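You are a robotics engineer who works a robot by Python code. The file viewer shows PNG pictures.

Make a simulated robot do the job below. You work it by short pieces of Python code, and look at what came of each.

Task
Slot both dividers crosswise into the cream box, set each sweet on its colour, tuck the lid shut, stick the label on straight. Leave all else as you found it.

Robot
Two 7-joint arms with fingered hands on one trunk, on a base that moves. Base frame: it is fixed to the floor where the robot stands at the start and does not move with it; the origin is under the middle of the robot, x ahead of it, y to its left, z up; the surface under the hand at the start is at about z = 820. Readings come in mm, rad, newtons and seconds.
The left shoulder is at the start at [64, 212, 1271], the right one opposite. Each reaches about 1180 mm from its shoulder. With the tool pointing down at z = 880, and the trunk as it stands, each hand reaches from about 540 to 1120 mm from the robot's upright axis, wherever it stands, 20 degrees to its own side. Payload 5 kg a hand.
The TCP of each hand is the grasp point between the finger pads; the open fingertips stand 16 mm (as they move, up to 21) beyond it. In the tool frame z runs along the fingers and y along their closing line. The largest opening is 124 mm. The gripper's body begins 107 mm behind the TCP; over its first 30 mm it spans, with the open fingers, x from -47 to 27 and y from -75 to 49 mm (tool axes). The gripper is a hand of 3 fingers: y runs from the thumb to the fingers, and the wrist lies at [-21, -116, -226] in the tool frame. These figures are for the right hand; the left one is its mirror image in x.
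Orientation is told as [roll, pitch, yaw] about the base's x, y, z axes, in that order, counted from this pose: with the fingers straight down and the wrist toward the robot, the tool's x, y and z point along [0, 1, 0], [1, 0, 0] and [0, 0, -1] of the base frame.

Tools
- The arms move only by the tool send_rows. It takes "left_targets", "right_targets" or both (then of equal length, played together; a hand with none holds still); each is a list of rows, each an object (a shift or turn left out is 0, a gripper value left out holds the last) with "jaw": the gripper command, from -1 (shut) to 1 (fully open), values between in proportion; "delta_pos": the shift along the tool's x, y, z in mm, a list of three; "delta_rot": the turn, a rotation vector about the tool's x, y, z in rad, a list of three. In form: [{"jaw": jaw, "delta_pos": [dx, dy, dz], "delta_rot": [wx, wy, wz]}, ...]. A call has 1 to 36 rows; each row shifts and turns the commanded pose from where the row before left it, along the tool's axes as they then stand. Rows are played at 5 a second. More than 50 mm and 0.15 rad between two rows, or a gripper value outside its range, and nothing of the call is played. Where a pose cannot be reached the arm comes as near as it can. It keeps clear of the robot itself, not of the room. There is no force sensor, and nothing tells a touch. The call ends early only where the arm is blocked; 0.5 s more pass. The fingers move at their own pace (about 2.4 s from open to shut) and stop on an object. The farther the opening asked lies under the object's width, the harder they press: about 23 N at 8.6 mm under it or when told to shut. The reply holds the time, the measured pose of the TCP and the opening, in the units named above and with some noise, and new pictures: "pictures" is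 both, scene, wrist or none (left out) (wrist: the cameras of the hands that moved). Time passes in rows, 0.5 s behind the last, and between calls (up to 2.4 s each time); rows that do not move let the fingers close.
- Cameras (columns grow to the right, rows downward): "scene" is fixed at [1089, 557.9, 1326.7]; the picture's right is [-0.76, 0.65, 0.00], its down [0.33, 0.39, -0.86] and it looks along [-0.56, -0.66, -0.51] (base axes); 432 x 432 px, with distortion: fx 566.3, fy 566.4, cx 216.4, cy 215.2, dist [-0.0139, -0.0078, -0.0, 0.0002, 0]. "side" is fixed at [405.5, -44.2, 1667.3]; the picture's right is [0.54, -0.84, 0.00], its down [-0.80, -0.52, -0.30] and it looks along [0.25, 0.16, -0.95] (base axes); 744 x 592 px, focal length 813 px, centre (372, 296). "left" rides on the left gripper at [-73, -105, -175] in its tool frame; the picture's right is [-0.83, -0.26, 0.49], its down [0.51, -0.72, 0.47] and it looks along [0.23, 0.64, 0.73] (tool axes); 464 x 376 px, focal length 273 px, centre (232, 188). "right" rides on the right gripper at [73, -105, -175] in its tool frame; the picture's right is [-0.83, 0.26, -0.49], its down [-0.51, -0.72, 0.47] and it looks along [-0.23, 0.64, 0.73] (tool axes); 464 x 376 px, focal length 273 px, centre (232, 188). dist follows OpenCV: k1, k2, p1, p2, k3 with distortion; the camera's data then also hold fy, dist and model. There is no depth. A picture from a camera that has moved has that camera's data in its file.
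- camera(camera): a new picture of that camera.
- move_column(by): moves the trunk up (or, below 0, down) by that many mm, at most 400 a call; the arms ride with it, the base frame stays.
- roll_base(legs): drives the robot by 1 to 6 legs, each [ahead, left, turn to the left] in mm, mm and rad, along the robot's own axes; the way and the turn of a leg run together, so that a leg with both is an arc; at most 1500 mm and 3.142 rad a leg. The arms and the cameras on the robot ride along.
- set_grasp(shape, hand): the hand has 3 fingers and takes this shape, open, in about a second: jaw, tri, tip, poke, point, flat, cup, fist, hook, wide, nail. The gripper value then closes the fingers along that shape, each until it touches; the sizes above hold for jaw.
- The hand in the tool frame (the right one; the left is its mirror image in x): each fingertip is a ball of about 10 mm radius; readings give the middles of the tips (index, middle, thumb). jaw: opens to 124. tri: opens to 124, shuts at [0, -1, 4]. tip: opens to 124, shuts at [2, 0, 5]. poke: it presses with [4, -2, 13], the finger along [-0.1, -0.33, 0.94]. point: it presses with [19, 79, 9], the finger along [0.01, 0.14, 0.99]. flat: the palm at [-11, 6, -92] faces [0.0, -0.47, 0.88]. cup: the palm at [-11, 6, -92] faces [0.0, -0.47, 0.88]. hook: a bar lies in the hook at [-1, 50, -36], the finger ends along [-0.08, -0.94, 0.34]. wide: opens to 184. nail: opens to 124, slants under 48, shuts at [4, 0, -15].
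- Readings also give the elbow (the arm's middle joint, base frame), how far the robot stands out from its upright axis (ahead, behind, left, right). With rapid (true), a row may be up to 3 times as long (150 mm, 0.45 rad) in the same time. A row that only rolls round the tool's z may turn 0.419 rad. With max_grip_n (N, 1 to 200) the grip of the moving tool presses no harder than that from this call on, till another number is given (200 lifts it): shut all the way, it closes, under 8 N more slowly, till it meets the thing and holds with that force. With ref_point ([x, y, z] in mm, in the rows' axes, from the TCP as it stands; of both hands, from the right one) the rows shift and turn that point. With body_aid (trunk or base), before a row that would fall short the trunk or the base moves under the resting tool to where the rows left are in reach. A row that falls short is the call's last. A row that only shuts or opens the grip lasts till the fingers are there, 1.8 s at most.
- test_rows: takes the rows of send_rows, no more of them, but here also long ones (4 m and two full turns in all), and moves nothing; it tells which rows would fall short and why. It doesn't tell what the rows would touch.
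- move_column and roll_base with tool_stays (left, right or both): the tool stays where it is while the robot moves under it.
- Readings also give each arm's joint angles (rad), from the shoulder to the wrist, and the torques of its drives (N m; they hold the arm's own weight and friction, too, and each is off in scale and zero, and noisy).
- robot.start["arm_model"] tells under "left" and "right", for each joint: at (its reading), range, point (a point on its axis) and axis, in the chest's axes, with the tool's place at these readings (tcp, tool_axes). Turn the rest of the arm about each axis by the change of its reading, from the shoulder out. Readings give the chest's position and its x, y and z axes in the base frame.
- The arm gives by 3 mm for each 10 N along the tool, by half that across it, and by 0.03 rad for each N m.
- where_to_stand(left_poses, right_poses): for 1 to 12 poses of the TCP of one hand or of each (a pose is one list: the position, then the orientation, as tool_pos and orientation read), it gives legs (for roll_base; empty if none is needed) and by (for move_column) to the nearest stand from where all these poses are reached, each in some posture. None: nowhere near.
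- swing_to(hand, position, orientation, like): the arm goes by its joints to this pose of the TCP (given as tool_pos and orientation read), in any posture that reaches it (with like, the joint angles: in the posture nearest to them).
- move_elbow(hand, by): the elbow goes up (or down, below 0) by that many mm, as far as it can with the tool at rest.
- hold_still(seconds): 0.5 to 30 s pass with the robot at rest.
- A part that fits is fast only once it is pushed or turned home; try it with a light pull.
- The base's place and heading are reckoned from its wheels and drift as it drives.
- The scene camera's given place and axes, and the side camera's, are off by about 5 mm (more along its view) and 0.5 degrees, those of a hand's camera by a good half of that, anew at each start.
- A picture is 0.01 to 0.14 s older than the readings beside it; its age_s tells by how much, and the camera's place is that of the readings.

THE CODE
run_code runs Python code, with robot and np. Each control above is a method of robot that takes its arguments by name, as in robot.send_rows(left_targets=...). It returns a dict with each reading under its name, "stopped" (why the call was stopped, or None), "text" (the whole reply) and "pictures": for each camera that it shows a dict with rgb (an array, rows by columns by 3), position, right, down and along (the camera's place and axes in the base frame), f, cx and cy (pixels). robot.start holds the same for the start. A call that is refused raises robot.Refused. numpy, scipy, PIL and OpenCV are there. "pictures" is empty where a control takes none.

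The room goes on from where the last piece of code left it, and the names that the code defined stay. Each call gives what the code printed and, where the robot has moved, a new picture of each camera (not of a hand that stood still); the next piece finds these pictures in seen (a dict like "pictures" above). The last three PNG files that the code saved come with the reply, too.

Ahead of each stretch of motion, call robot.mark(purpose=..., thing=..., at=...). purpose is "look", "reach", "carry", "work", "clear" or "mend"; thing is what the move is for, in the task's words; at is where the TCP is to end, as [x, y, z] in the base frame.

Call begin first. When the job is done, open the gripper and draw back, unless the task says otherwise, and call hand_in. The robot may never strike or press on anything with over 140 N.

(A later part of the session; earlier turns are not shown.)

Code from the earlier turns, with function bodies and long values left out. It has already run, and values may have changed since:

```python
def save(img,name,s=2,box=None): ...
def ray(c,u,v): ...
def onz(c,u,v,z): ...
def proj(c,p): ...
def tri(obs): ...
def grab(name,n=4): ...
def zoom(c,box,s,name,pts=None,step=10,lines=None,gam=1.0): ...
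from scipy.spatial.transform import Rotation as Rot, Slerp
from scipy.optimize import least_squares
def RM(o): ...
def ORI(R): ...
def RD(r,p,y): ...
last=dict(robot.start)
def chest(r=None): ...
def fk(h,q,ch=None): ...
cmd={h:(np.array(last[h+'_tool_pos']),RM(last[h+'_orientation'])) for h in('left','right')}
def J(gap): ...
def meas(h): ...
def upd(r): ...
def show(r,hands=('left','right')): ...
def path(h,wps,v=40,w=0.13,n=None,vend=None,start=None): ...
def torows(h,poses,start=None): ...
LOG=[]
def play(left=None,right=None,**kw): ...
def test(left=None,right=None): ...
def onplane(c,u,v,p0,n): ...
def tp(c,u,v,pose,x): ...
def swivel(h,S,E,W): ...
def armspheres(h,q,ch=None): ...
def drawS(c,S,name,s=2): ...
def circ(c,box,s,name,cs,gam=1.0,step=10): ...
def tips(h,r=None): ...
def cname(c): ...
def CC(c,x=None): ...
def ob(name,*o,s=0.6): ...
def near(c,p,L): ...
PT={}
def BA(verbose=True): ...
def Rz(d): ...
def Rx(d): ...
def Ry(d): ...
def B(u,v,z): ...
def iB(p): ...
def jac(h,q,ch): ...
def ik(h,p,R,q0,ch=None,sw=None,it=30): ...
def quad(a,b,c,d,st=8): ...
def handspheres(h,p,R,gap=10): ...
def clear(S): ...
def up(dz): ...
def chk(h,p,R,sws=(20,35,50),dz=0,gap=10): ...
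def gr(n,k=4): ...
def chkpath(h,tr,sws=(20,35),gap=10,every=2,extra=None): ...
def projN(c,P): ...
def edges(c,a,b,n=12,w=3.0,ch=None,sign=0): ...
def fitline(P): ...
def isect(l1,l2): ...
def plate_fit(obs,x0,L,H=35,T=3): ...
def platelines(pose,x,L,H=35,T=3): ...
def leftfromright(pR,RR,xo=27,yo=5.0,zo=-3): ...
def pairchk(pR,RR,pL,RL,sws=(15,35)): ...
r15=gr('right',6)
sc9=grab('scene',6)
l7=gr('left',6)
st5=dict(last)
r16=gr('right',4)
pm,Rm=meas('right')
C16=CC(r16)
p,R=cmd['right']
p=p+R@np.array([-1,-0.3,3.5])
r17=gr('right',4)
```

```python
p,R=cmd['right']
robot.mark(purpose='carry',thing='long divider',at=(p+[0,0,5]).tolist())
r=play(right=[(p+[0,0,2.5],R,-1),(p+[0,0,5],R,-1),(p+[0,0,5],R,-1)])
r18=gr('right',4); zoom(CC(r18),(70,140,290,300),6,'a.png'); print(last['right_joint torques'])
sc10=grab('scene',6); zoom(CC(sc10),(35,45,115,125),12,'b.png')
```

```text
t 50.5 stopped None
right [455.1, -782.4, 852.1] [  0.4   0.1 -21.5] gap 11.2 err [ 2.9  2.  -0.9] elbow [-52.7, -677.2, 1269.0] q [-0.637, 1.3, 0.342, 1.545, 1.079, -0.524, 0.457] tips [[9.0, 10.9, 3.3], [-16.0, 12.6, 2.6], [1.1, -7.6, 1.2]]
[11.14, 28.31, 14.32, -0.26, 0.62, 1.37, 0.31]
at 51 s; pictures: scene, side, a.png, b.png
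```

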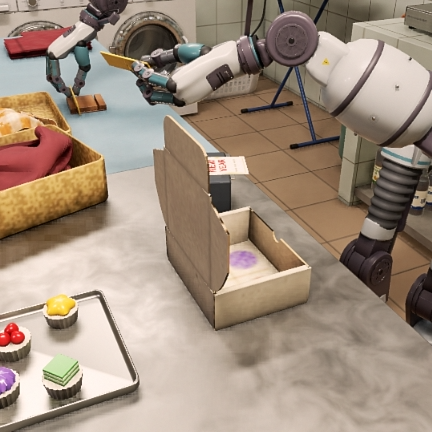

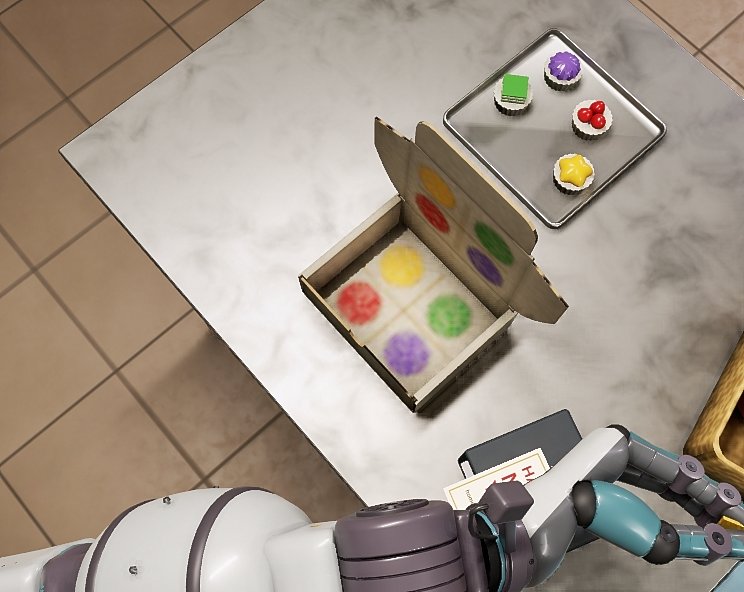

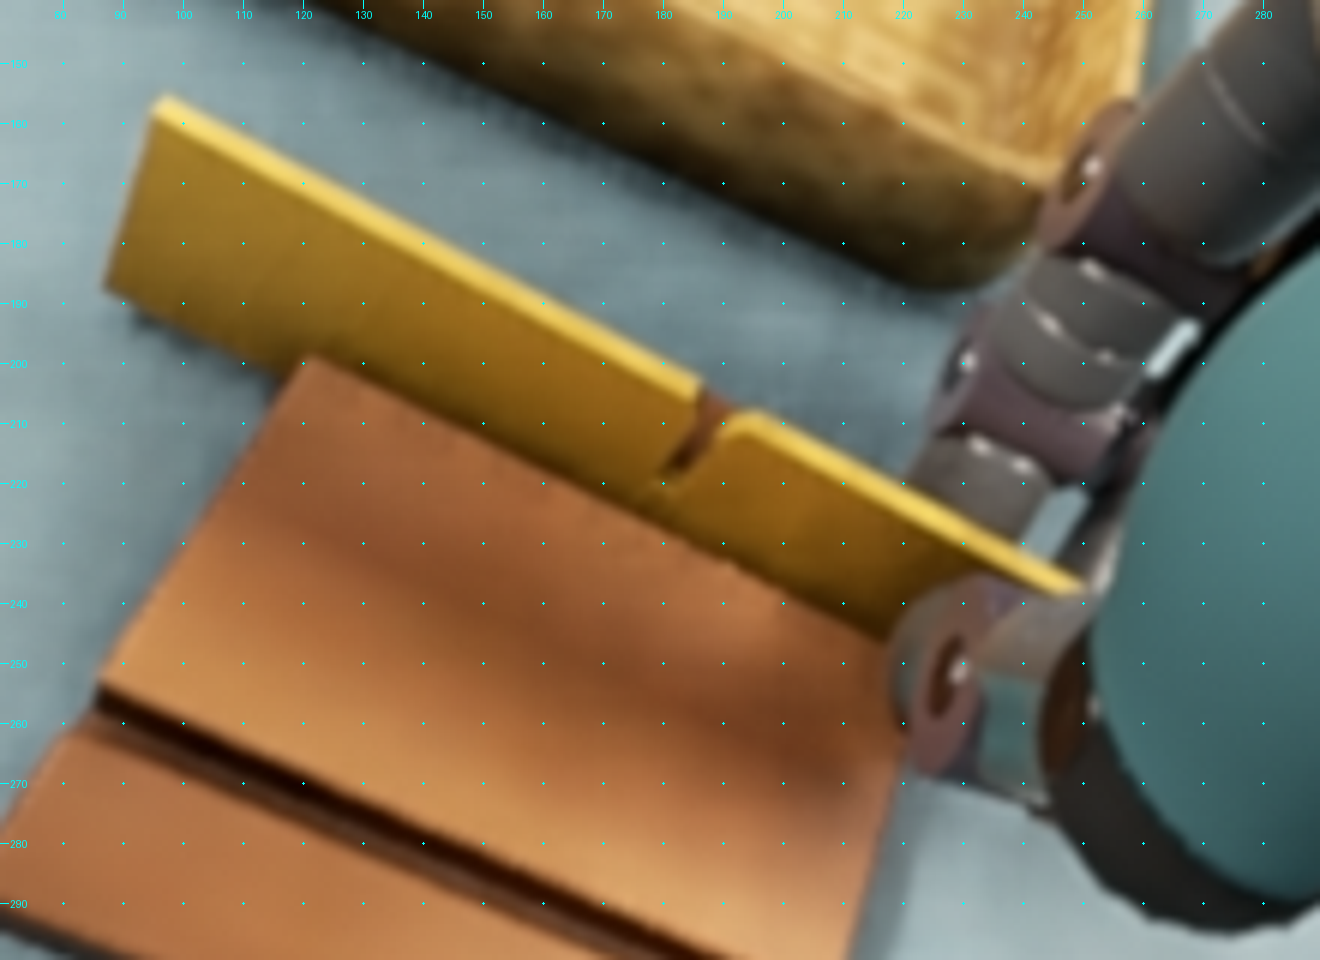

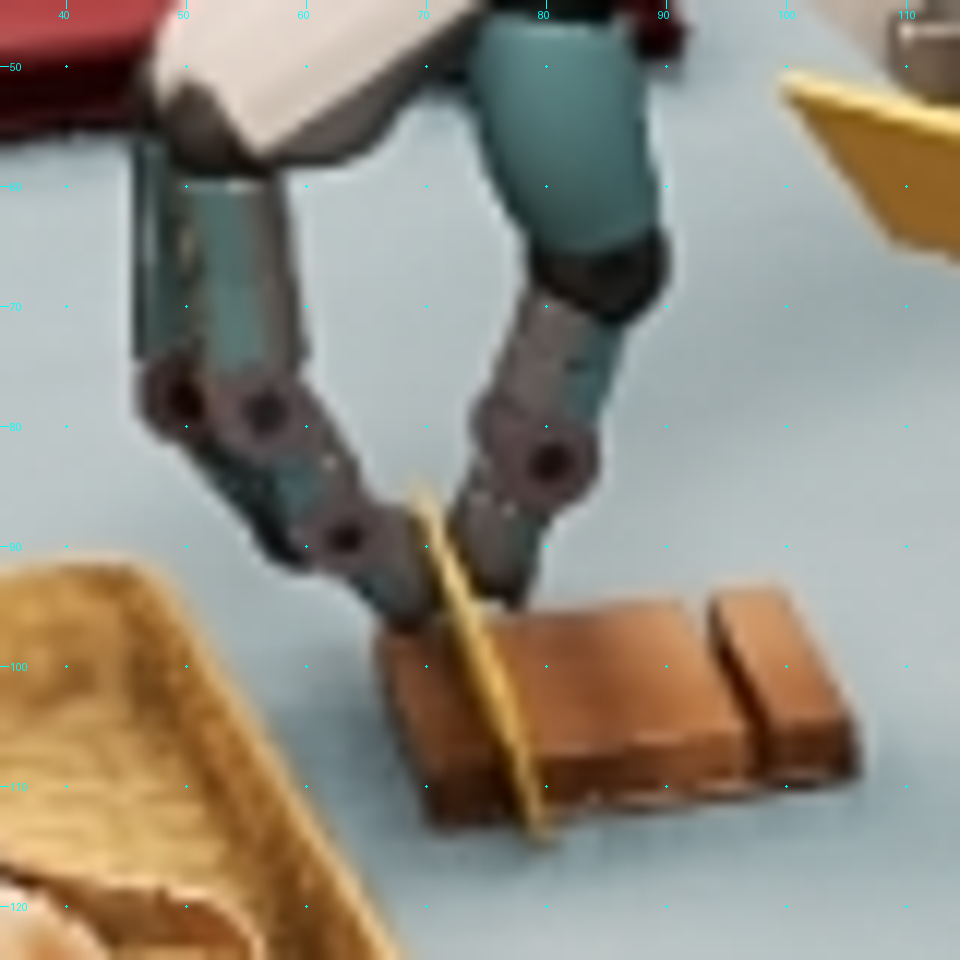

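```python
p,R=cmd['right']; tg=p+R@np.array([0,2.5,-22])
robot.mark(purpose='carry',thing='long divider',at=tg.tolist())
r=play(right=path('right',[(tg,None,None,6)]))
r19=gr('right',6); zoom(CC(r19),(70,140,290,300),6,'a.png'); print(last['right_joint torques']); st6=dict(last)
sc11=grab('scene',6); zoom(CC(sc11),(35,45,115,125),12,'b.png')
```

```text
t 52.1 stopped None
right [456.0, -782.6, 873.7] [  0.2   0.2 -21.4] gap 11.2 err [ 1.4  2.7 -1.3] elbow [-56.5, -675.2, 1274.1] q [-0.672, 1.293, 0.414, 1.564, 1.094, -0.571, 0.431] tips [[9.0, 10.9, 3.3], [-16.0, 12.6, 2.6], [1.1, -7.6, 1.2]]
[11.24, 27.5, 14.52, -0.49, 0.56, 1.4, 0.39]
at 52 s; pictures: scene, right, side, a.png, b.png
```

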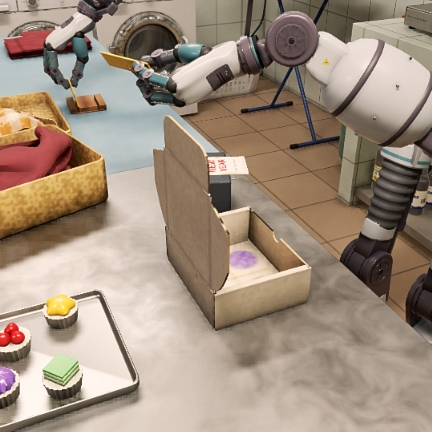

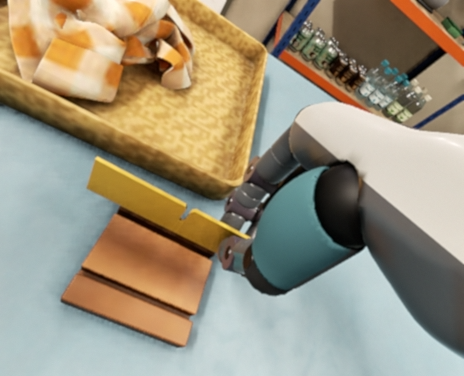

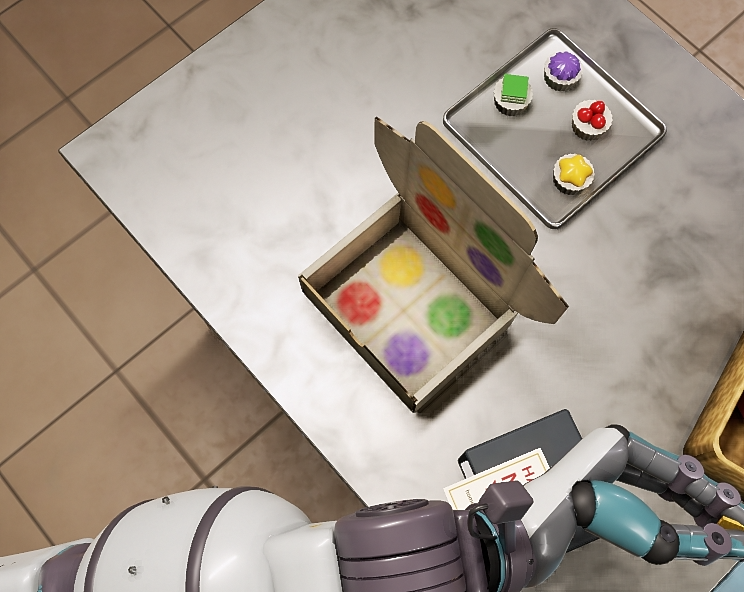

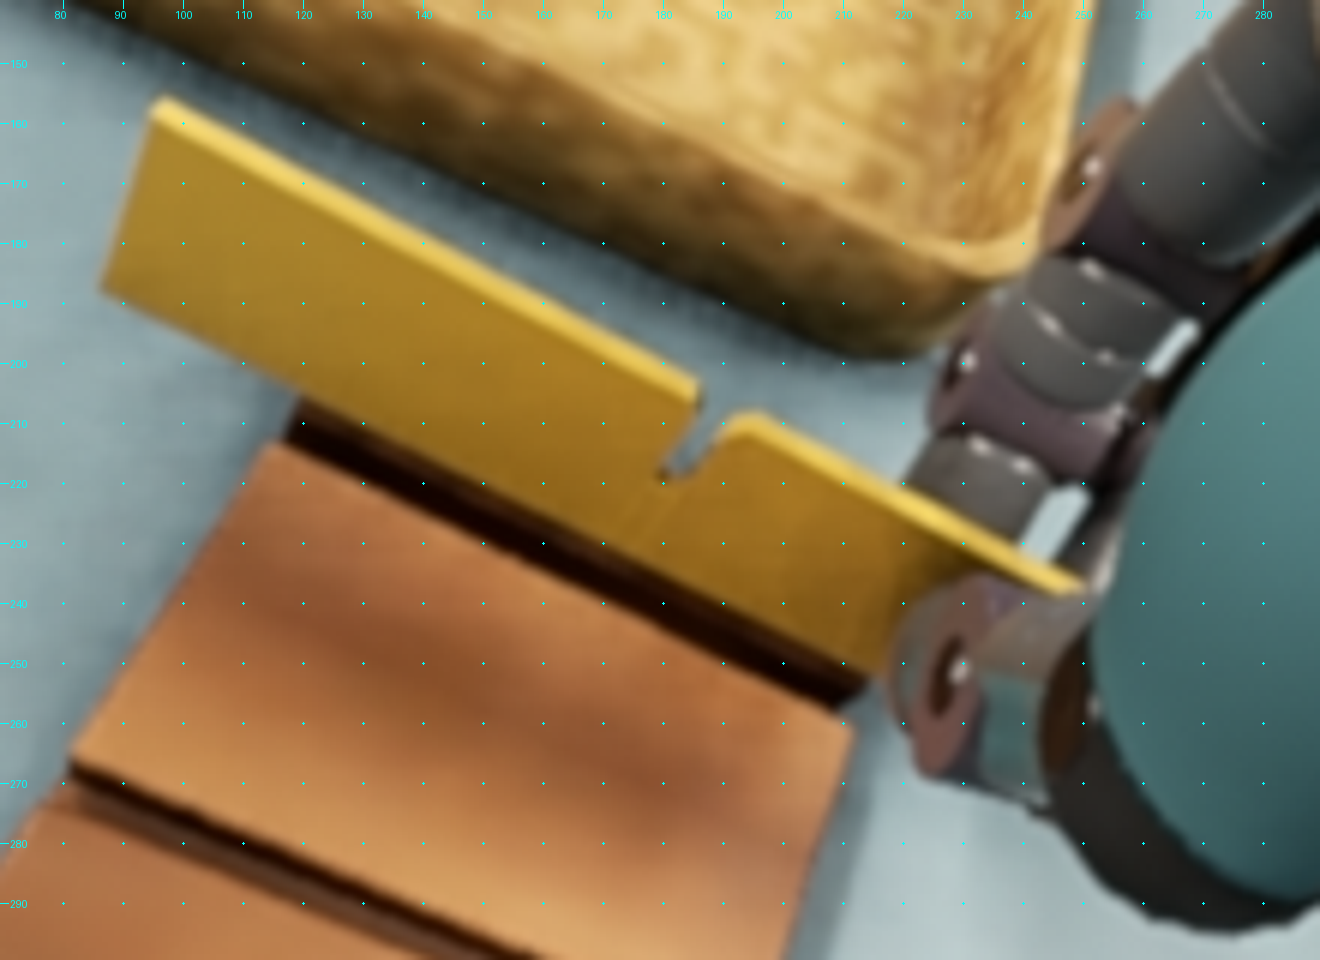

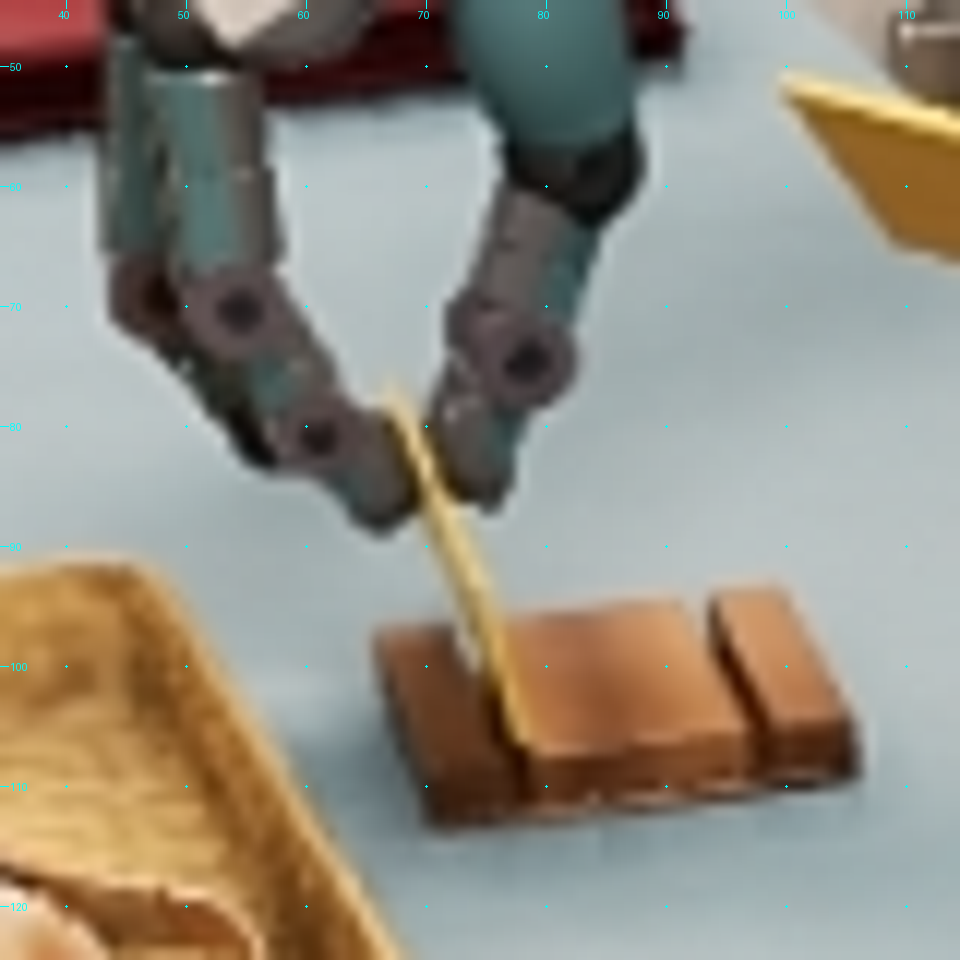

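```python
LA,LB_,HD,TD=141.3,119.3,34.2,3.0
def pose_of(st,h): return np.array(st[h+'_tool_pos']),RM(st[h+'_orientation'])
# plate frame: origin at slot mouth centre, x along length, y thickness, z from the slot edge into the plate
def pfit(obs,x0,Rb,prior=None):
    def res(x):
        R=Rb@Rot.from_rotvec(x[3:6]).as_matrix(); out=[]
        for c,pose,q,uv,s in obs: out+=list((proj(c,pose[0]+pose[1]@(x[:3]+R@np.array(q,float)))-uv)/s)
        if prior: out+=prior(x[:3],R)
        return np.array(out)
    s=least_squares(res,np.r_[x0,0,0,0],x_scale=[1,1,1,.01,.01,.01]); print(s.x[:3],np.rad2deg(s.x[3:]),'res',res(s.x))
    return s.x[:3],Rb@Rot.from_rotvec(s.x[3:6]).as_matrix()
def midpad(t): t=np.array(t); f=t[0]*2/3+t[1]/3; return (f+t[2])/2
C19=CC(r19);S11=CC(sc11);pr6=pose_of(st6,'right'); a=LA/2
mp=midpad(st6['right_fingertips'])
Ain=pfit([(C19,pr6,(a,-1.5,0),(94.7,158),.5),(C19,pr6,(a,1.5,0),(97,155),.5),(C19,pr6,(a,-1.5,HD),(86.2,187.7),.4),(C19,pr6,(3.5,0,0),(185.8,204.7),.5),(C19,pr6,(-3.5,0,0),(192.8,209),.5),(C19,pr6,(-38,0,0),(235,230.8),3),(C19,pr6,(0,-1.5,HD),(175,231.7),.7),
  (S11,pr6,(-a,0,0),(67,76),1),(S11,pr6,(a,0,HD),(78,107),1)],[46,3,-5],np.eye(3),lambda p,R:[(R[:,1]@(mp-p))/0.5])
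C7l=CC(l7);S9=CC(sc9);pl5=pose_of(st5,'left'); b=LB_/2
RbB=np.array([[0,0,1],[0,1,0],[-1,0,0]]).T
mpl=midpad(st5['left_fingertips'])
Bin=pfit([(C7l,pl5,(-b,1.5,HD),(228.7,234.3),.5),(C7l,pl5,(b,0,HD),(289.3,280),.5),(C7l,pl5,(b,-1.5,0),(261,294.5),.5),(C7l,pl5,(2,-1.5,HD/2),(249.3,272),1),
  (S9,pl5,(b,0,HD),(99,52.5),.7),(S9,pl5,(b,1.5,0),(109,65.5),.7),(S9,pl5,(-b,0,HD),(146.7,62),.7)],[21,-2,47],RbB,lambda p,R:[(R[:,1]@(mpl-p))/0.5])
def outline(pose,inh,L):
    p,R=pose[0]+pose[1]@inh[0],pose[1]@inh[1]; h=L/2
    prof=[(-h,0),(-3.5,0),(-2,3),(-2,HD/2),(2,HD/2),(2,3),(3.5,0),(h,0),(h,HD),(-h,HD),(-h,0)]
    return [[p+R@np.array([x,y,z]) for x,z in prof] for y in(-1.5,1.5)]
zoom(C19,(70,140,290,300),6,'a.png',lines=outline(pr6,Ain,LA))
zoom(C7l,(190,210,310,320),9,'b.png',lines=outline(pl5,Bin,LB_))
```

```text
[44.1  3.7 -7.5] [ 7.7 -2.3  0.1] res [-0.8 -0.6 -0.3  0.2  1.4  0.6 -0.8 -0.2  2.5  0.5 -0.   0.1 -3.9 -0.4
  1.1 -1.4  0.1 -0.7 -0.7]
[25.2 -3.5 48.8] [ 0.8 -0.3 -3.1] res [ 0.9  1.  -0.5 -0.8  0.6 -0.1  0.3  0.2  2.1 -0.9  1.1  0.1  0.6  1.
 -1.4]
at 52 s; pictures: a.png, b.png
```

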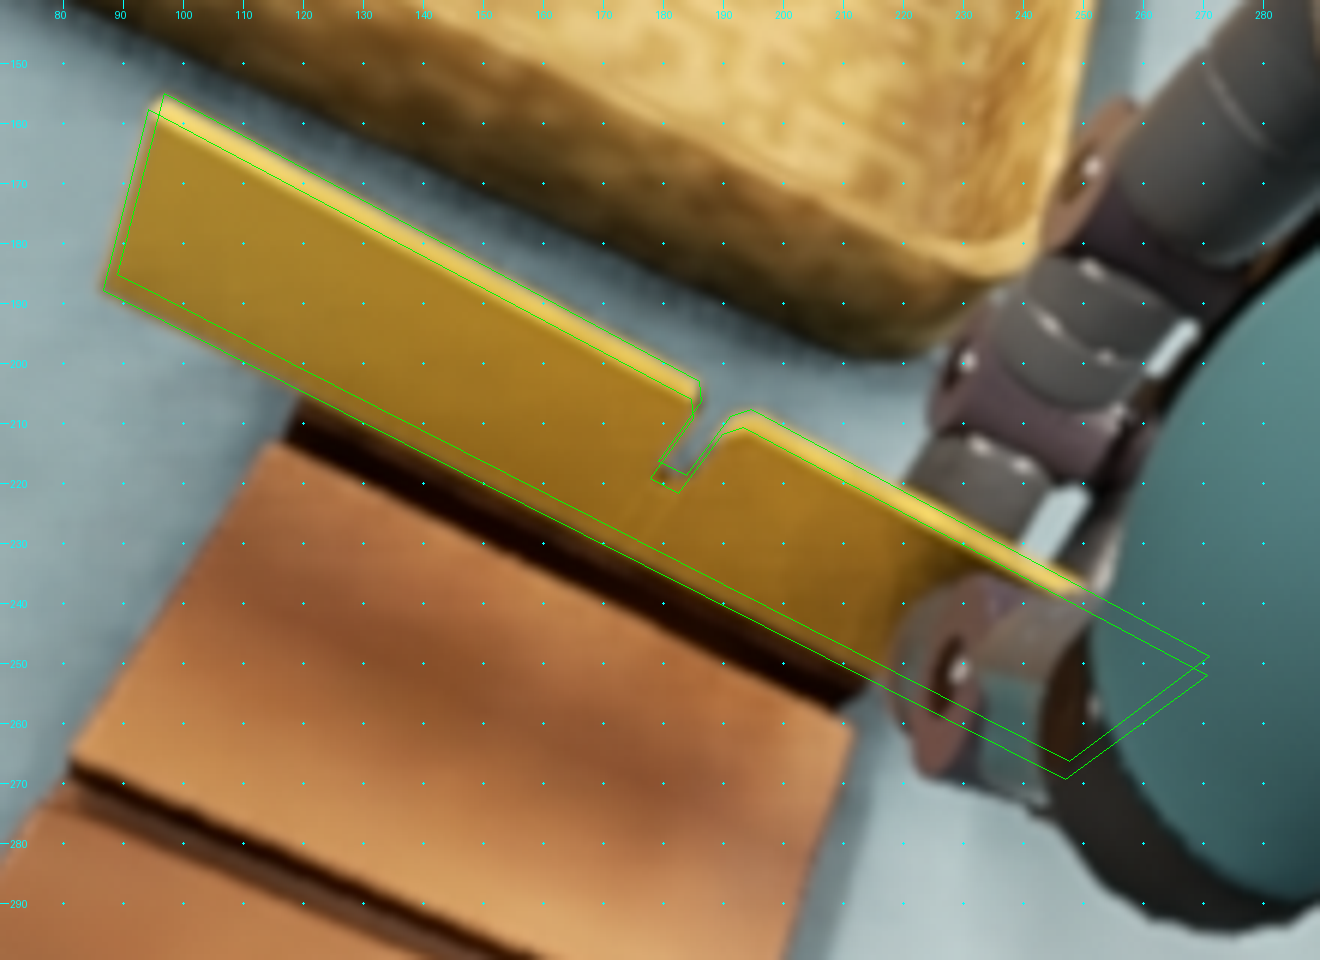

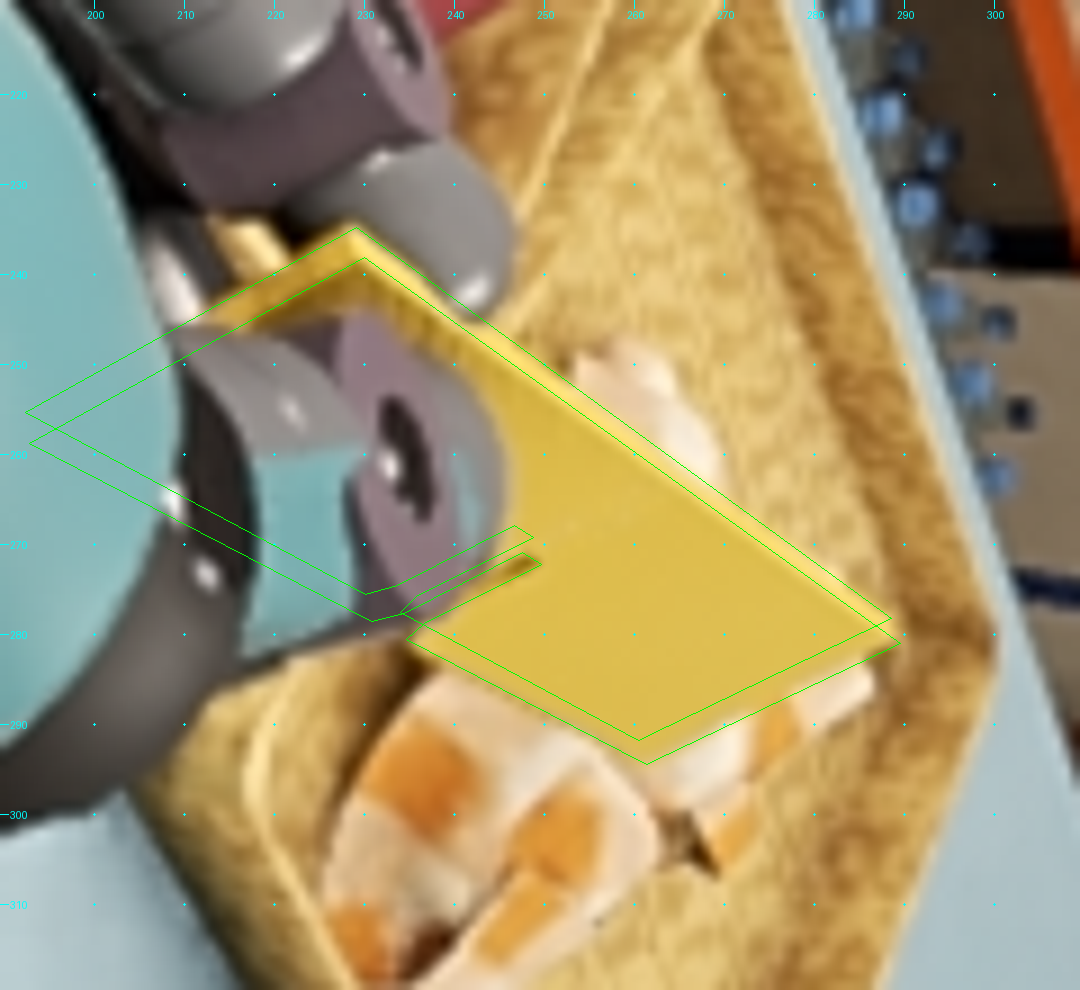

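```python
RF=RD(0,-8,75); pF=np.array([560,-310,990.])
RBF=np.array([[0,-1,0],[-1,0,0],[0,0,-1]]).T   # B axes in the cross frame
def toolfor(inh,p,R): Rt=R@inh[1].T; return p-Rt@inh[0],Rt
pRa,RRa=toolfor(Ain,pF,RF); pLa,RLa=toolfor(Bin,pF-RF[:,2]*16,RF@RBF)
print(pRa,np.rad2deg(ORI(RRa)),pLa,np.rad2deg(ORI(RLa))); pairchk(pRa,RRa,pLa,RLa,sws=(20,50,80))
p,R=cmd['right']
trR=path('right',[(p+[5,10,55],None,None,20),([545,-560,975],RD(0,-8,35),None,28),(pRa+RF@np.array([-14,-85,12]),RRa,None,28),(pRa,RRa,None,20)],w=0.10)
trL=path('left',[(pLa,RLa,None,20)],w=0.08)
print(len(trR),len(trL))
test(left=trL+[trL[-1]]*(len(trR)-len(trL)),right=trR)
chkpath('right',trR,sws=(35,80),extra=[((x,0,z),2) for x in range(-28,116,8) for z in(-7,28)]);chkpath('left',trL)
def platepts(pose,inh,L):
    p,R=pose[0]+pose[1]@inh[0],pose[1]@inh[1]; return [(p+R@np.array([x,0,z]),1.5) for x in np.linspace(-L/2,L/2,30) for z in np.linspace(0,HD,8)]
def dd(A_,B_):
    a=np.array([s[0] for s in A_]);b=np.array([s[0] for s in B_]);return round(float((np.linalg.norm(a[:,None]-b[None],axis=2)-np.array([s[1] for s in A_])[:,None]-np.array([s[1] for s in B_])[None]).min()),1)
for i in range(len(trR)-8,len(trR)):
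    pr_=trR[i][:2];pl_=trL[min(i,len(trL)-1)][:2]
    HR=handspheres('right',*pr_,0);HL=handspheres('left',*pl_,0);PA=platepts(pr_,Ain,LA);PB=platepts(pl_,Bin,LB_)
    print(i,dd(HR,HL),dd(HR,PB),dd(PA,HL),dd(PA,PB))
```

```text
[ 601.9 -322.4  980. ] [  2.3 -15.7  74.9] [ 572.1 -269.2 1037.8] [-81.7   0.3 -11.8]
  sw 20 R 0.0 [0.47, 0.44, 0.19, 1.63, 1.33, -1.81, -1.09] {'basket': 53} L 0.0 [0.44, 0.13, -0.67, 1.75, 1.05, -0.6, 0.8] {} arm-arm 141
  sw 50 R 0.0 [0.48, 0.8, -0.19, 1.63, 1.68, -1.42, -1.06] {'basket': 53} L 0.0 [0.74, 0.38, -1.11, 1.75, 0.82, -0.25, 1.4] {} arm-arm 141
  sw 80 R 0.0 [0.79, 1.12, -0.83, 1.63, 2.07, -1.04, -1.19] {'basket': 53} L 115.8 [1.16, 0.46, -1.63, 1.75, -0.82, -0.24, 3.0] {} arm-arm 141
27 12
every row is in reach
left fingertips at the last pose, as now bent (base frame): [[578.0, -277.0, 1048.0], [579.0, -274.0, 1024.0], [561.0, -270.0, 1039.0]]
right fingertips at the last pose, as now bent (base frame): [[596.0, -308.0, 981.0], [621.0, -313.0, 981.0], [599.0, -328.0, 978.0]]
right sw 35 arm {} e 0.0
right sw 80 arm {} e 0.0
right hand {'table': 34, 'basket': 28, 'basket2': 19}
left sw 20 arm {} e 0.0
left sw 35 arm {} e 0.0
left hand {}
19 122.0 51.9 150.8 55.5
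20 103.5 42.9 134.9 42.6
21 84.9 38.8 117.6 31.3
22 66.7 36.3 99.5 25.9
23 49.2 33.7 81.1 23.6
24 32.4 30.5 62.4 19.5
25 20.6 27.5 47.5 15.3
26 14.4 25.7 40.1 13.3
at 52 s; pictures: scene, side
```

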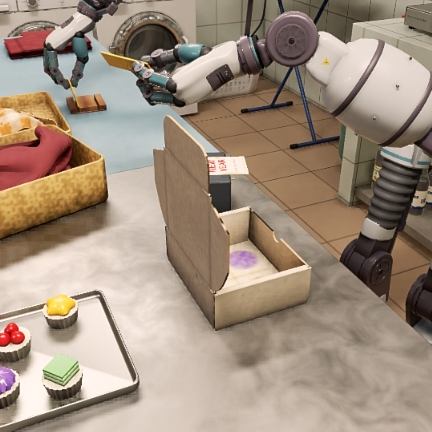

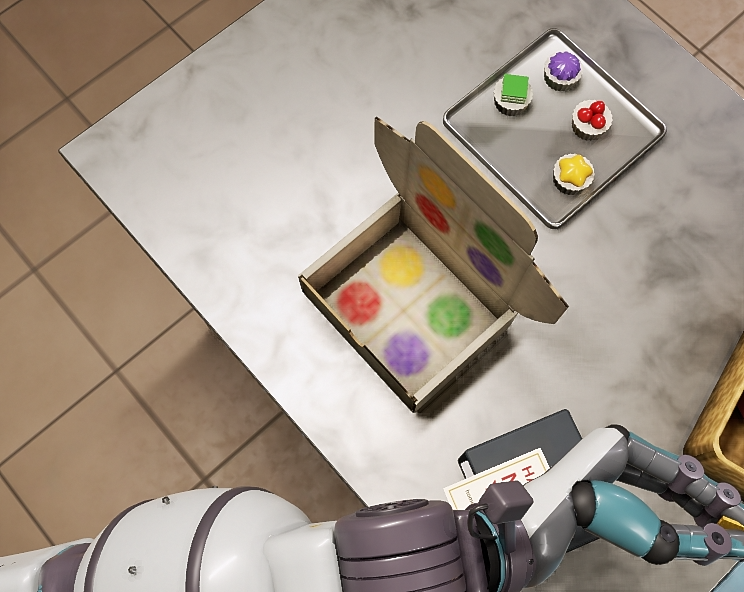

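```python
robot.mark(purpose='carry',thing='long divider, to the short divider',at=pRa.tolist())
r=play(left=trL,right=trR)
def look2(tag=''):
    global cr,cl,cs_,csd,stN
    cr=gr('right',6); cl=gr('left',6); cs_=grab('scene',6); stN=dict(last)
    L=outline(meas('right'),Ain,LA)+outline(meas('left'),Bin,LB_)
    return L
L=look2()
zoom(CC(cr),(75,100,275,330),6,'a.png',gam=0.8)
zoom(CC(cl),(190,210,340,376),7,'b.png',gam=0.8)
zoom(CC(cs_),(95,20,195,110),11,'c.png')
```

```text
t 58.8 stopped None
left [572.4, -268.0, 1039.4] [-81.8   0.3 -11.7] gap 0.1 err [0.3 1.2 1.6] elbow [308.9, 372.6, 1049.2] q [0.843, 0.415, -1.229, 1.758, 0.529, -0.188, 1.773] tips [[-8.6, 7.5, 4.4], [14.4, 9.0, 4.7], [0.2, -11.3, 2.3]]
right [601.0, -320.5, 979.3] [  2.2 -16.   74.9] gap 3.9 err [-0.9  1.9 -0.7] elbow [153.0, -576.2, 1101.9] q [0.511, 0.887, -0.309, 1.635, 1.773, -1.321, -1.08] tips [[8.1, 10.2, 4.7], [-14.5, 10.3, 4.9], [1.3, -8.1, 1.1]]
at 59 s; pictures: scene, right, left, side, a.png, b.png, c.png
```

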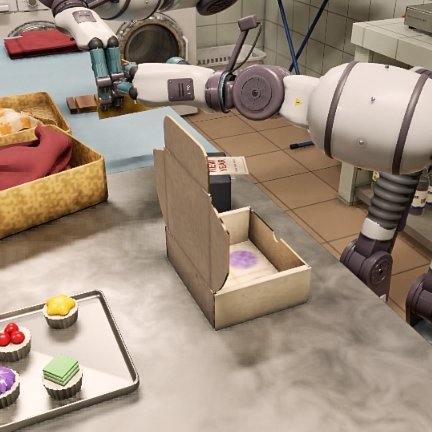

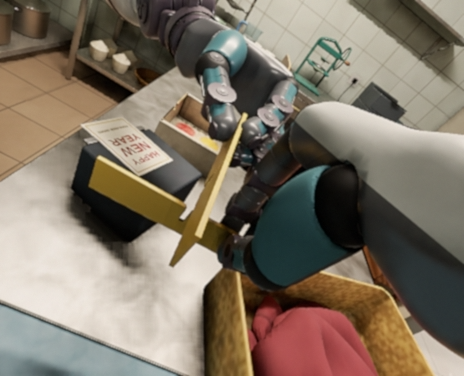

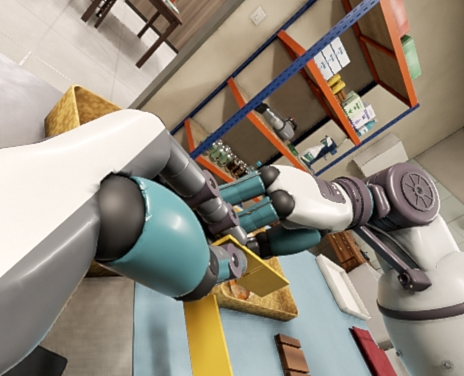

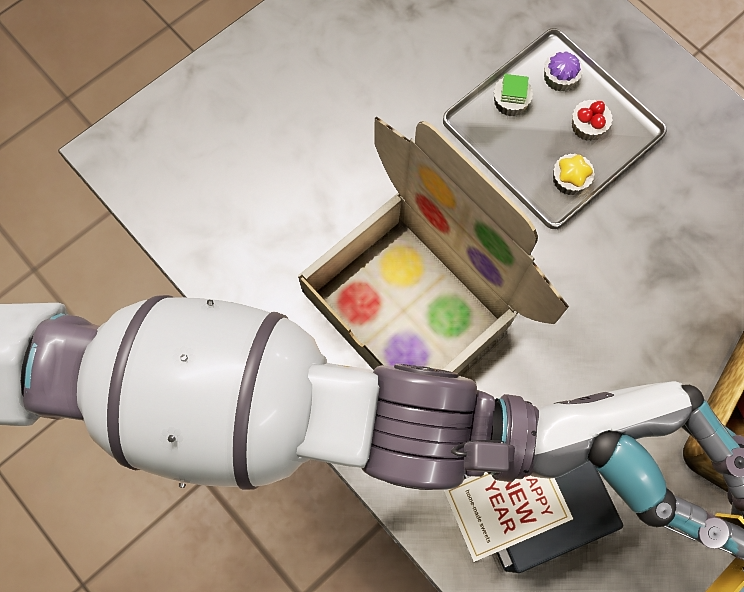

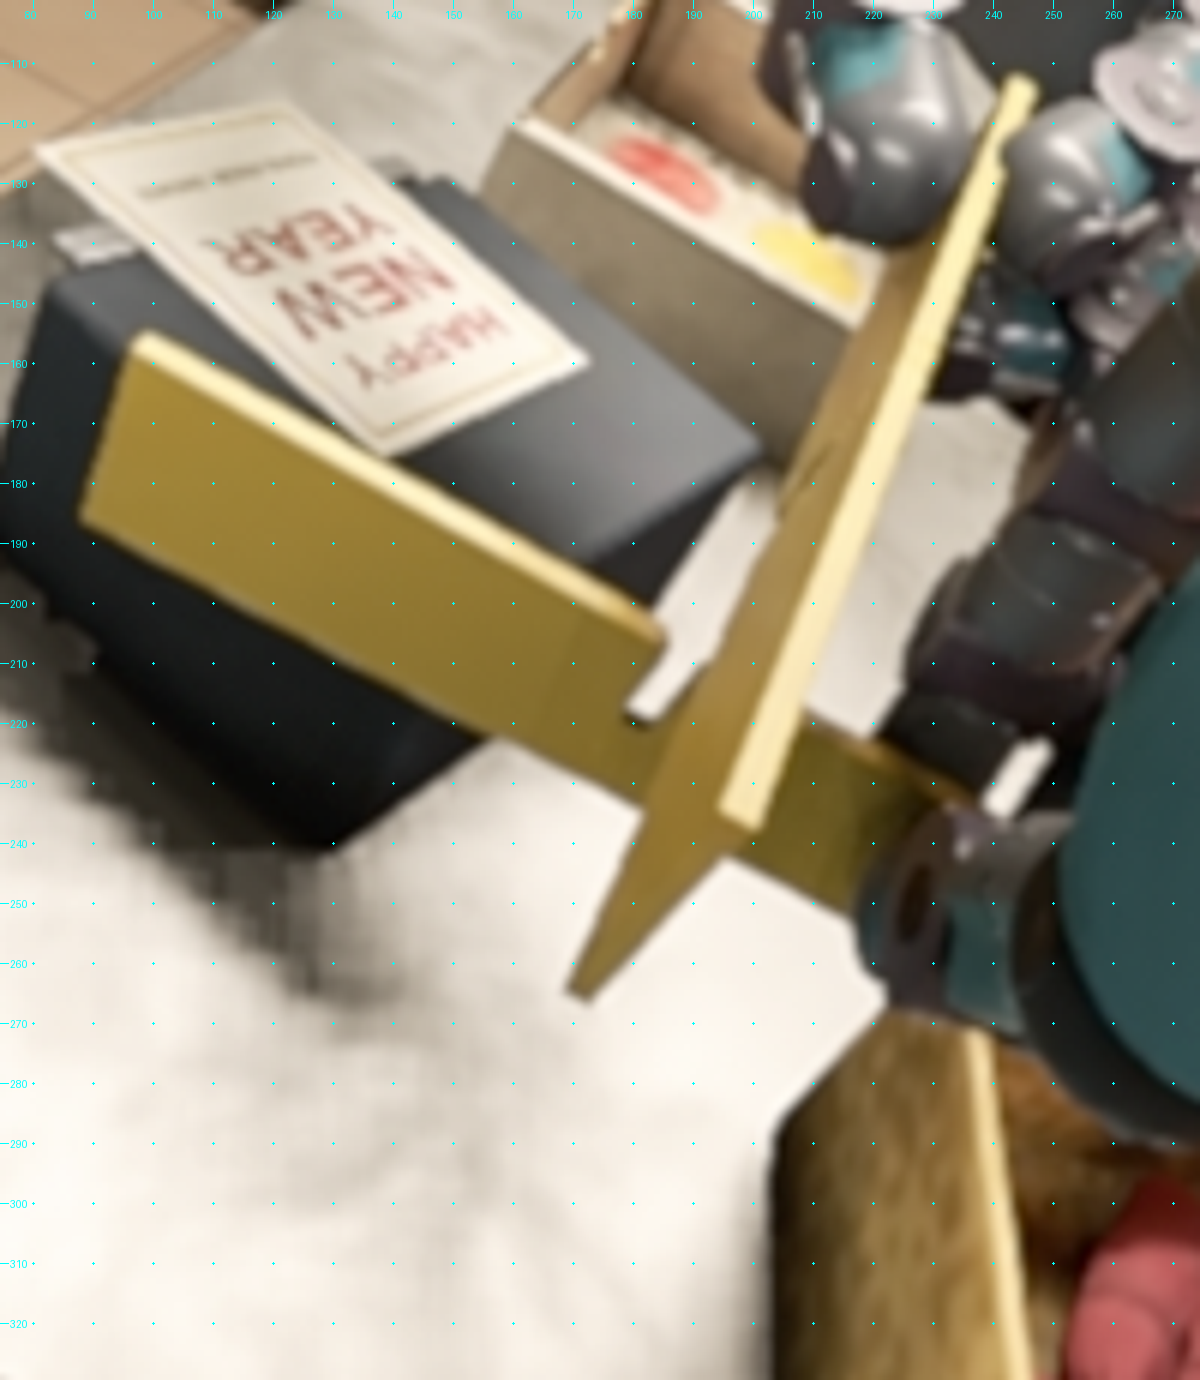

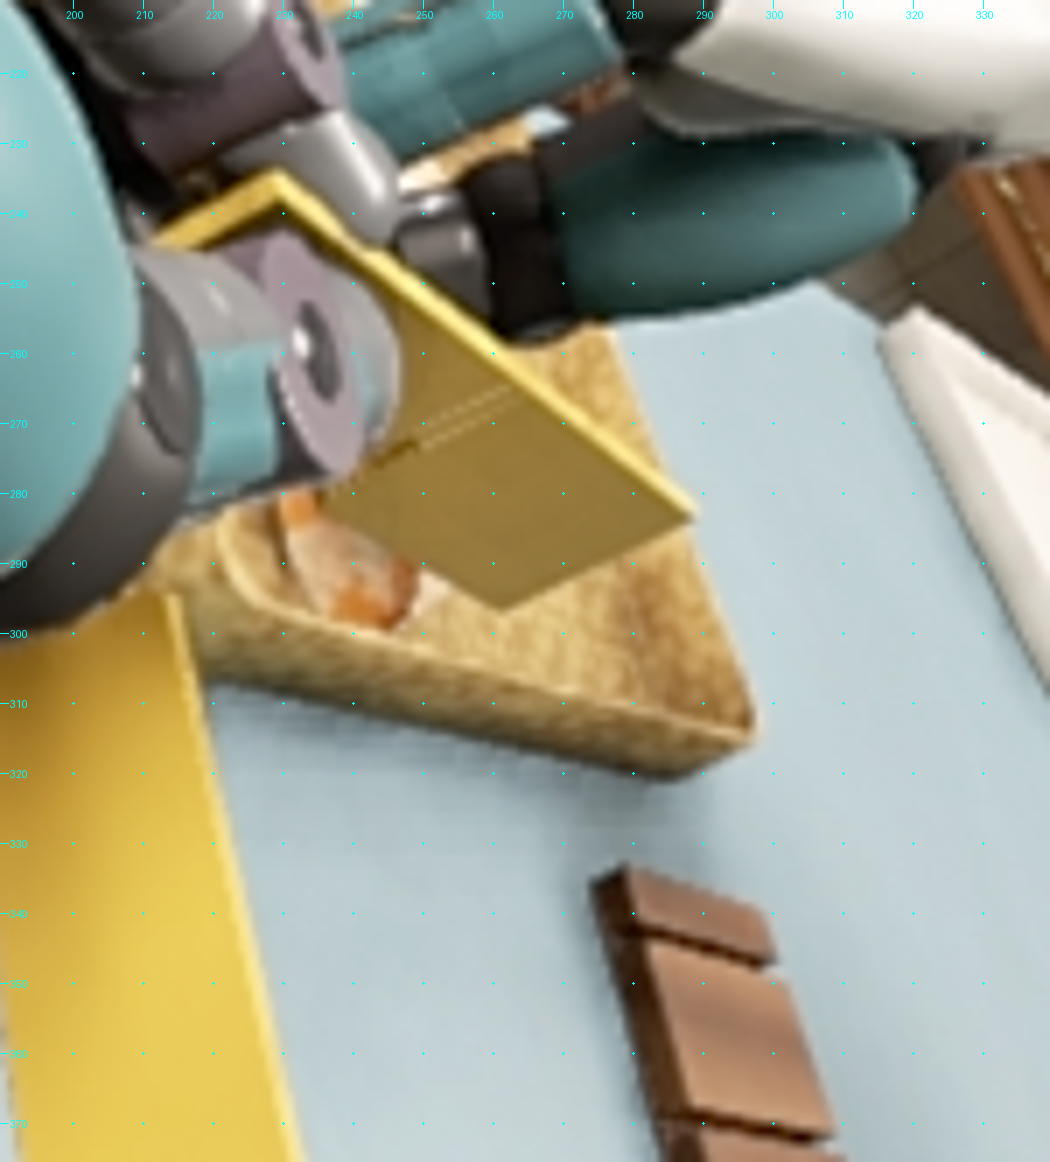

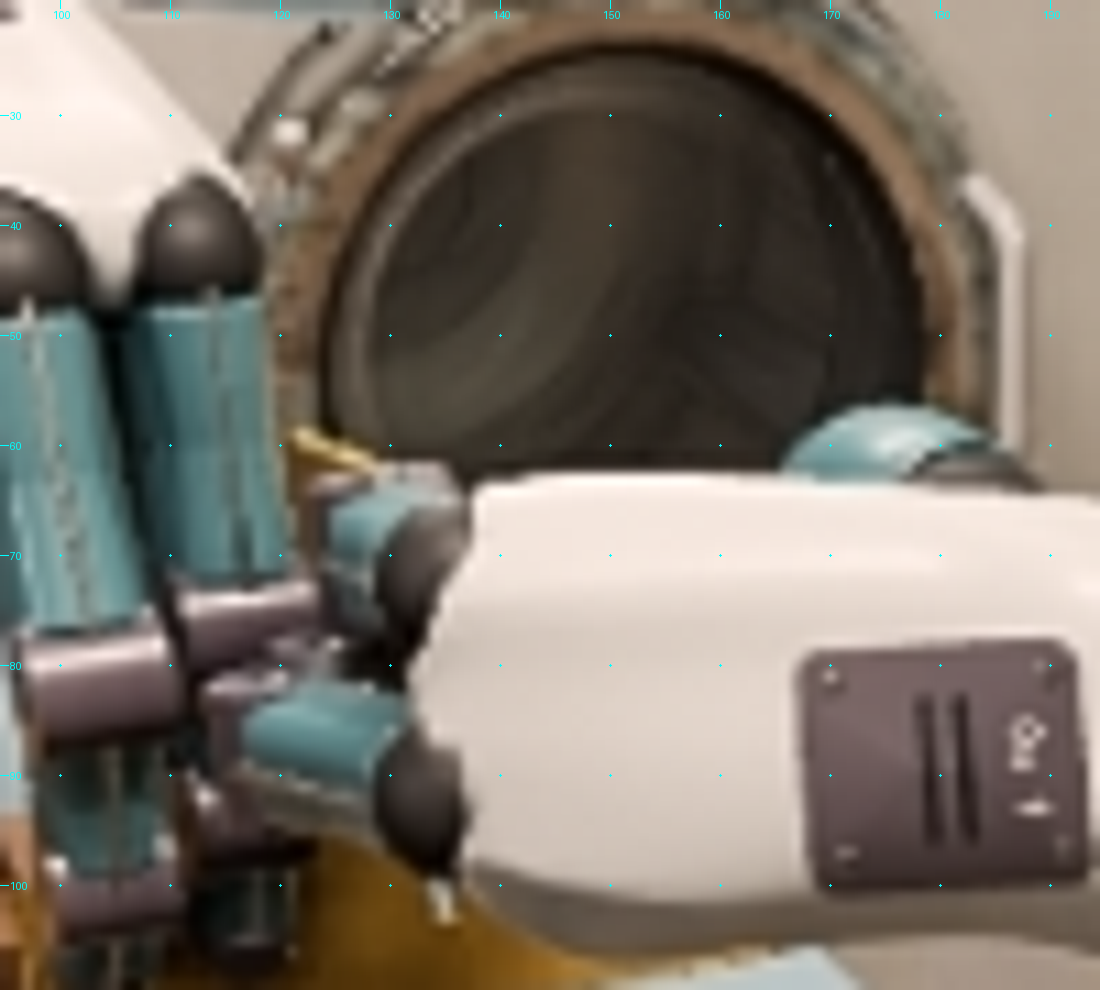

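```python
def sample_edge(c,P0_,P1_,n,w,sign=0):
    a_,b_=projN(c,np.array([P0_,P1_]))
    return edges(c,a_,b_,n=n,w=w,ch=[.4,.4,.2] if sign else None,sign=sign)
def world(pose,inh): return pose[0]+pose[1]@inh[0],pose[1]@inh[1]
def fit2(EA,EB,A0,B0,cams,pts=(),iters=2,dims=None):
    """edge spec: (cam, fn(dims)->(p0,p1), n, w, bright-side point fn or None)"""
    x=np.zeros(12+4+6); d0=np.array(dims or [LA,LB_,HD,TD])
    def unpack(x):
        A=(A0[0]+x[:3],A0[1]@Rot.from_rotvec(x[3:6]*.01).as_matrix());Bq=(B0[0]+x[6:9],B0[1]@Rot.from_rotvec(x[9:12]*.01).as_matrix())
        cc=dict(cams); c=dict(cams['l']); Rq=Rot.from_rotvec(x[19:22]*.003).as_matrix(); o=A0[0]
        c['position']=o+Rq@(c['position']-o)+x[16:19]*1.0
        for k in('right','down','along'): c[k]=Rq@c[k]
        cc['l']=c
        return {'A':A,'B':Bq},d0+x[12:16]*[1,1,.5,.3],cc
    for it in range(iters):
        Pz,d,cc=unpack(x); data=[]
        for nm,E in(('A',EA),('B',EB)):
            p,R=Pz[nm]
            for ck,fn,n,w,br in E:
                q0,q1=[p+R@np.array(q,float) for q in fn(*d)]; sg=0
                if br is not None:
                    a_,b_,m_=projN(cc[ck],np.array([q0,q1,q0+R@np.array(br,float)])); t=b_-a_; sg=np.sign((m_-a_)@np.array([-t[1],t[0]]))
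                data.append((nm,ck,fn,sample_edge(cc[ck],q0,q1,n,w if it==0 else min(w,1.2),sg)))
        def res(x,parts=False):
            Pz,d,cc=unpack(x); out=[x[12:22]];pp_=[]
            for nm,ck,fn,uv in data:
                p,R=Pz[nm]; a_,b_=projN(cc[ck],np.array([p+R@np.array(q,float) for q in fn(*d)])); t=(b_-a_)/np.linalg.norm(b_-a_)
                e=(uv-a_)@np.array([-t[1],t[0]]); out.append(e/0.3/np.sqrt(max(1,len(e)/3))); pp_.append(round(float(e.mean()),2))
            for nm,ck,fn,uv,s in pts:
                p,R=Pz[nm]; e=proj(cc[ck],p+R@np.array(fn(*d),float))-uv; out.append(e/s); pp_.append(np.round(e,1).tolist())
            return pp_ if parts else np.concatenate(out)
        s=least_squares(res,x,loss='soft_l1'); x=s.x
    Pz,d,cc=unpack(x); print('dims',np.round(d,2).tolist(),'cam',x[16:22]); print(res(x,True))
    cov=np.linalg.inv(s.jac.T@s.jac); 
    def rel(x):
        Pz,_,_=unpack(x); A,Bq=Pz['A'],Pz['B']; return np.r_[A[1].T@(Bq[0]-A[0]),np.rad2deg(Rot.from_matrix(A[1].T@Bq[1]@RBF.T).as_rotvec())]
    Jr=np.array([(rel(x+np.eye(len(x))[i]*1e-3)-rel(x))/1e-3 for i in range(len(x))]).T
    print('B in A',np.round(rel(x),2).tolist(),'+-',np.round(np.sqrt(np.diag(Jr@cov@Jr.T)),2).tolist())
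    return Pz,d,cc,data
def wout(P,L,d):
    p,R=P;h=L/2;H=d[2]
    prof=[(-h,0),(-3.5,0),(-2,3),(-2,H/2),(2,H/2),(2,3),(3.5,0),(h,0),(h,H),(-h,H),(-h,0)]
    return [[p+R@np.array([x,y,z]) for x,z in prof] for y in(-d[3]/2,d[3]/2)]
A0=world(meas('right'),Ain);B0=world(meas('left'),Bin)
cams={'r':CC(cr),'l':CC(cl)}
ptsB=[('B','r',lambda a,b,H,T:(b/2,-T/2,H),(194.2,234.2),.5),('B','r',lambda a,b,H,T:(b/2,T/2,H),(201.3,238),.5),('B','r',lambda a,b,H,T:(b/2,0,0),(170.4,265.6),.5),('B','r',lambda a,b,H,T:(-b/2,0,H),(245,112.2),.5),
('B','l',lambda a,b,H,T:(-b/2,T/2,H),(228.7,233.5),.6),('B','l',lambda a,b,H,T:(b/2,0,H),(288.7,282.8),.6),('B','l',lambda a,b,H,T:(b/2,-T/2,0),(261,296.7),.6),
('A','r',lambda a,b,H,T:(a/2,0,0),(97.5,156),.5),('A','r',lambda a,b,H,T:(a/2,-T/2,H),(87.5,186),.5),('A','r',lambda a,b,H,T:(3.5,0,0),(185,204.7),.7),('A','r',lambda a,b,H,T:(0,0,H/2),(180.5,219),1)]
EA=[('l',lambda a,b,H,T:((6,-T/2,0),(66,-T/2,0)),10,4,None)]
Pz,d,cc,data=fit2([],[],A0,B0,cams,ptsB+[('A','l',lambda a,b,H,T:(3.5,0,0),(214,294.5),1.5)],iters=1)
L=wout(Pz['A'],d[0],d)+wout(Pz['B'],d[1],d)
zoom(cc['r'],(75,100,275,290),6,'a.png',gam=0.8,lines=L); zoom(cc['l'],(170,210,320,376),7,'b.png',gam=0.8,lines=L)
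```

```text
dims [141.5, 120.83, 34.03, 3.31] cam [-0.  -0.4  0.6  0.1  0.   0.2]
[[0.2, 0.1], [-0.4, -0.2], [0.1, 0.0], [0.0, 0.1], [0.2, 0.1], [0.1, -0.9], [-0.2, 0.4], [0.0, -0.0], [0.0, 0.1], [0.0, 0.1], [-0.4, -0.5], [0.3, -0.2]]
B in A [-0.32, 1.75, -21.45, 0.24, -1.09, 0.71] +- [0.66, 1.15, 1.07, 1.25, 0.98, 0.91]
at 59 s; pictures: a.png, b.png
```

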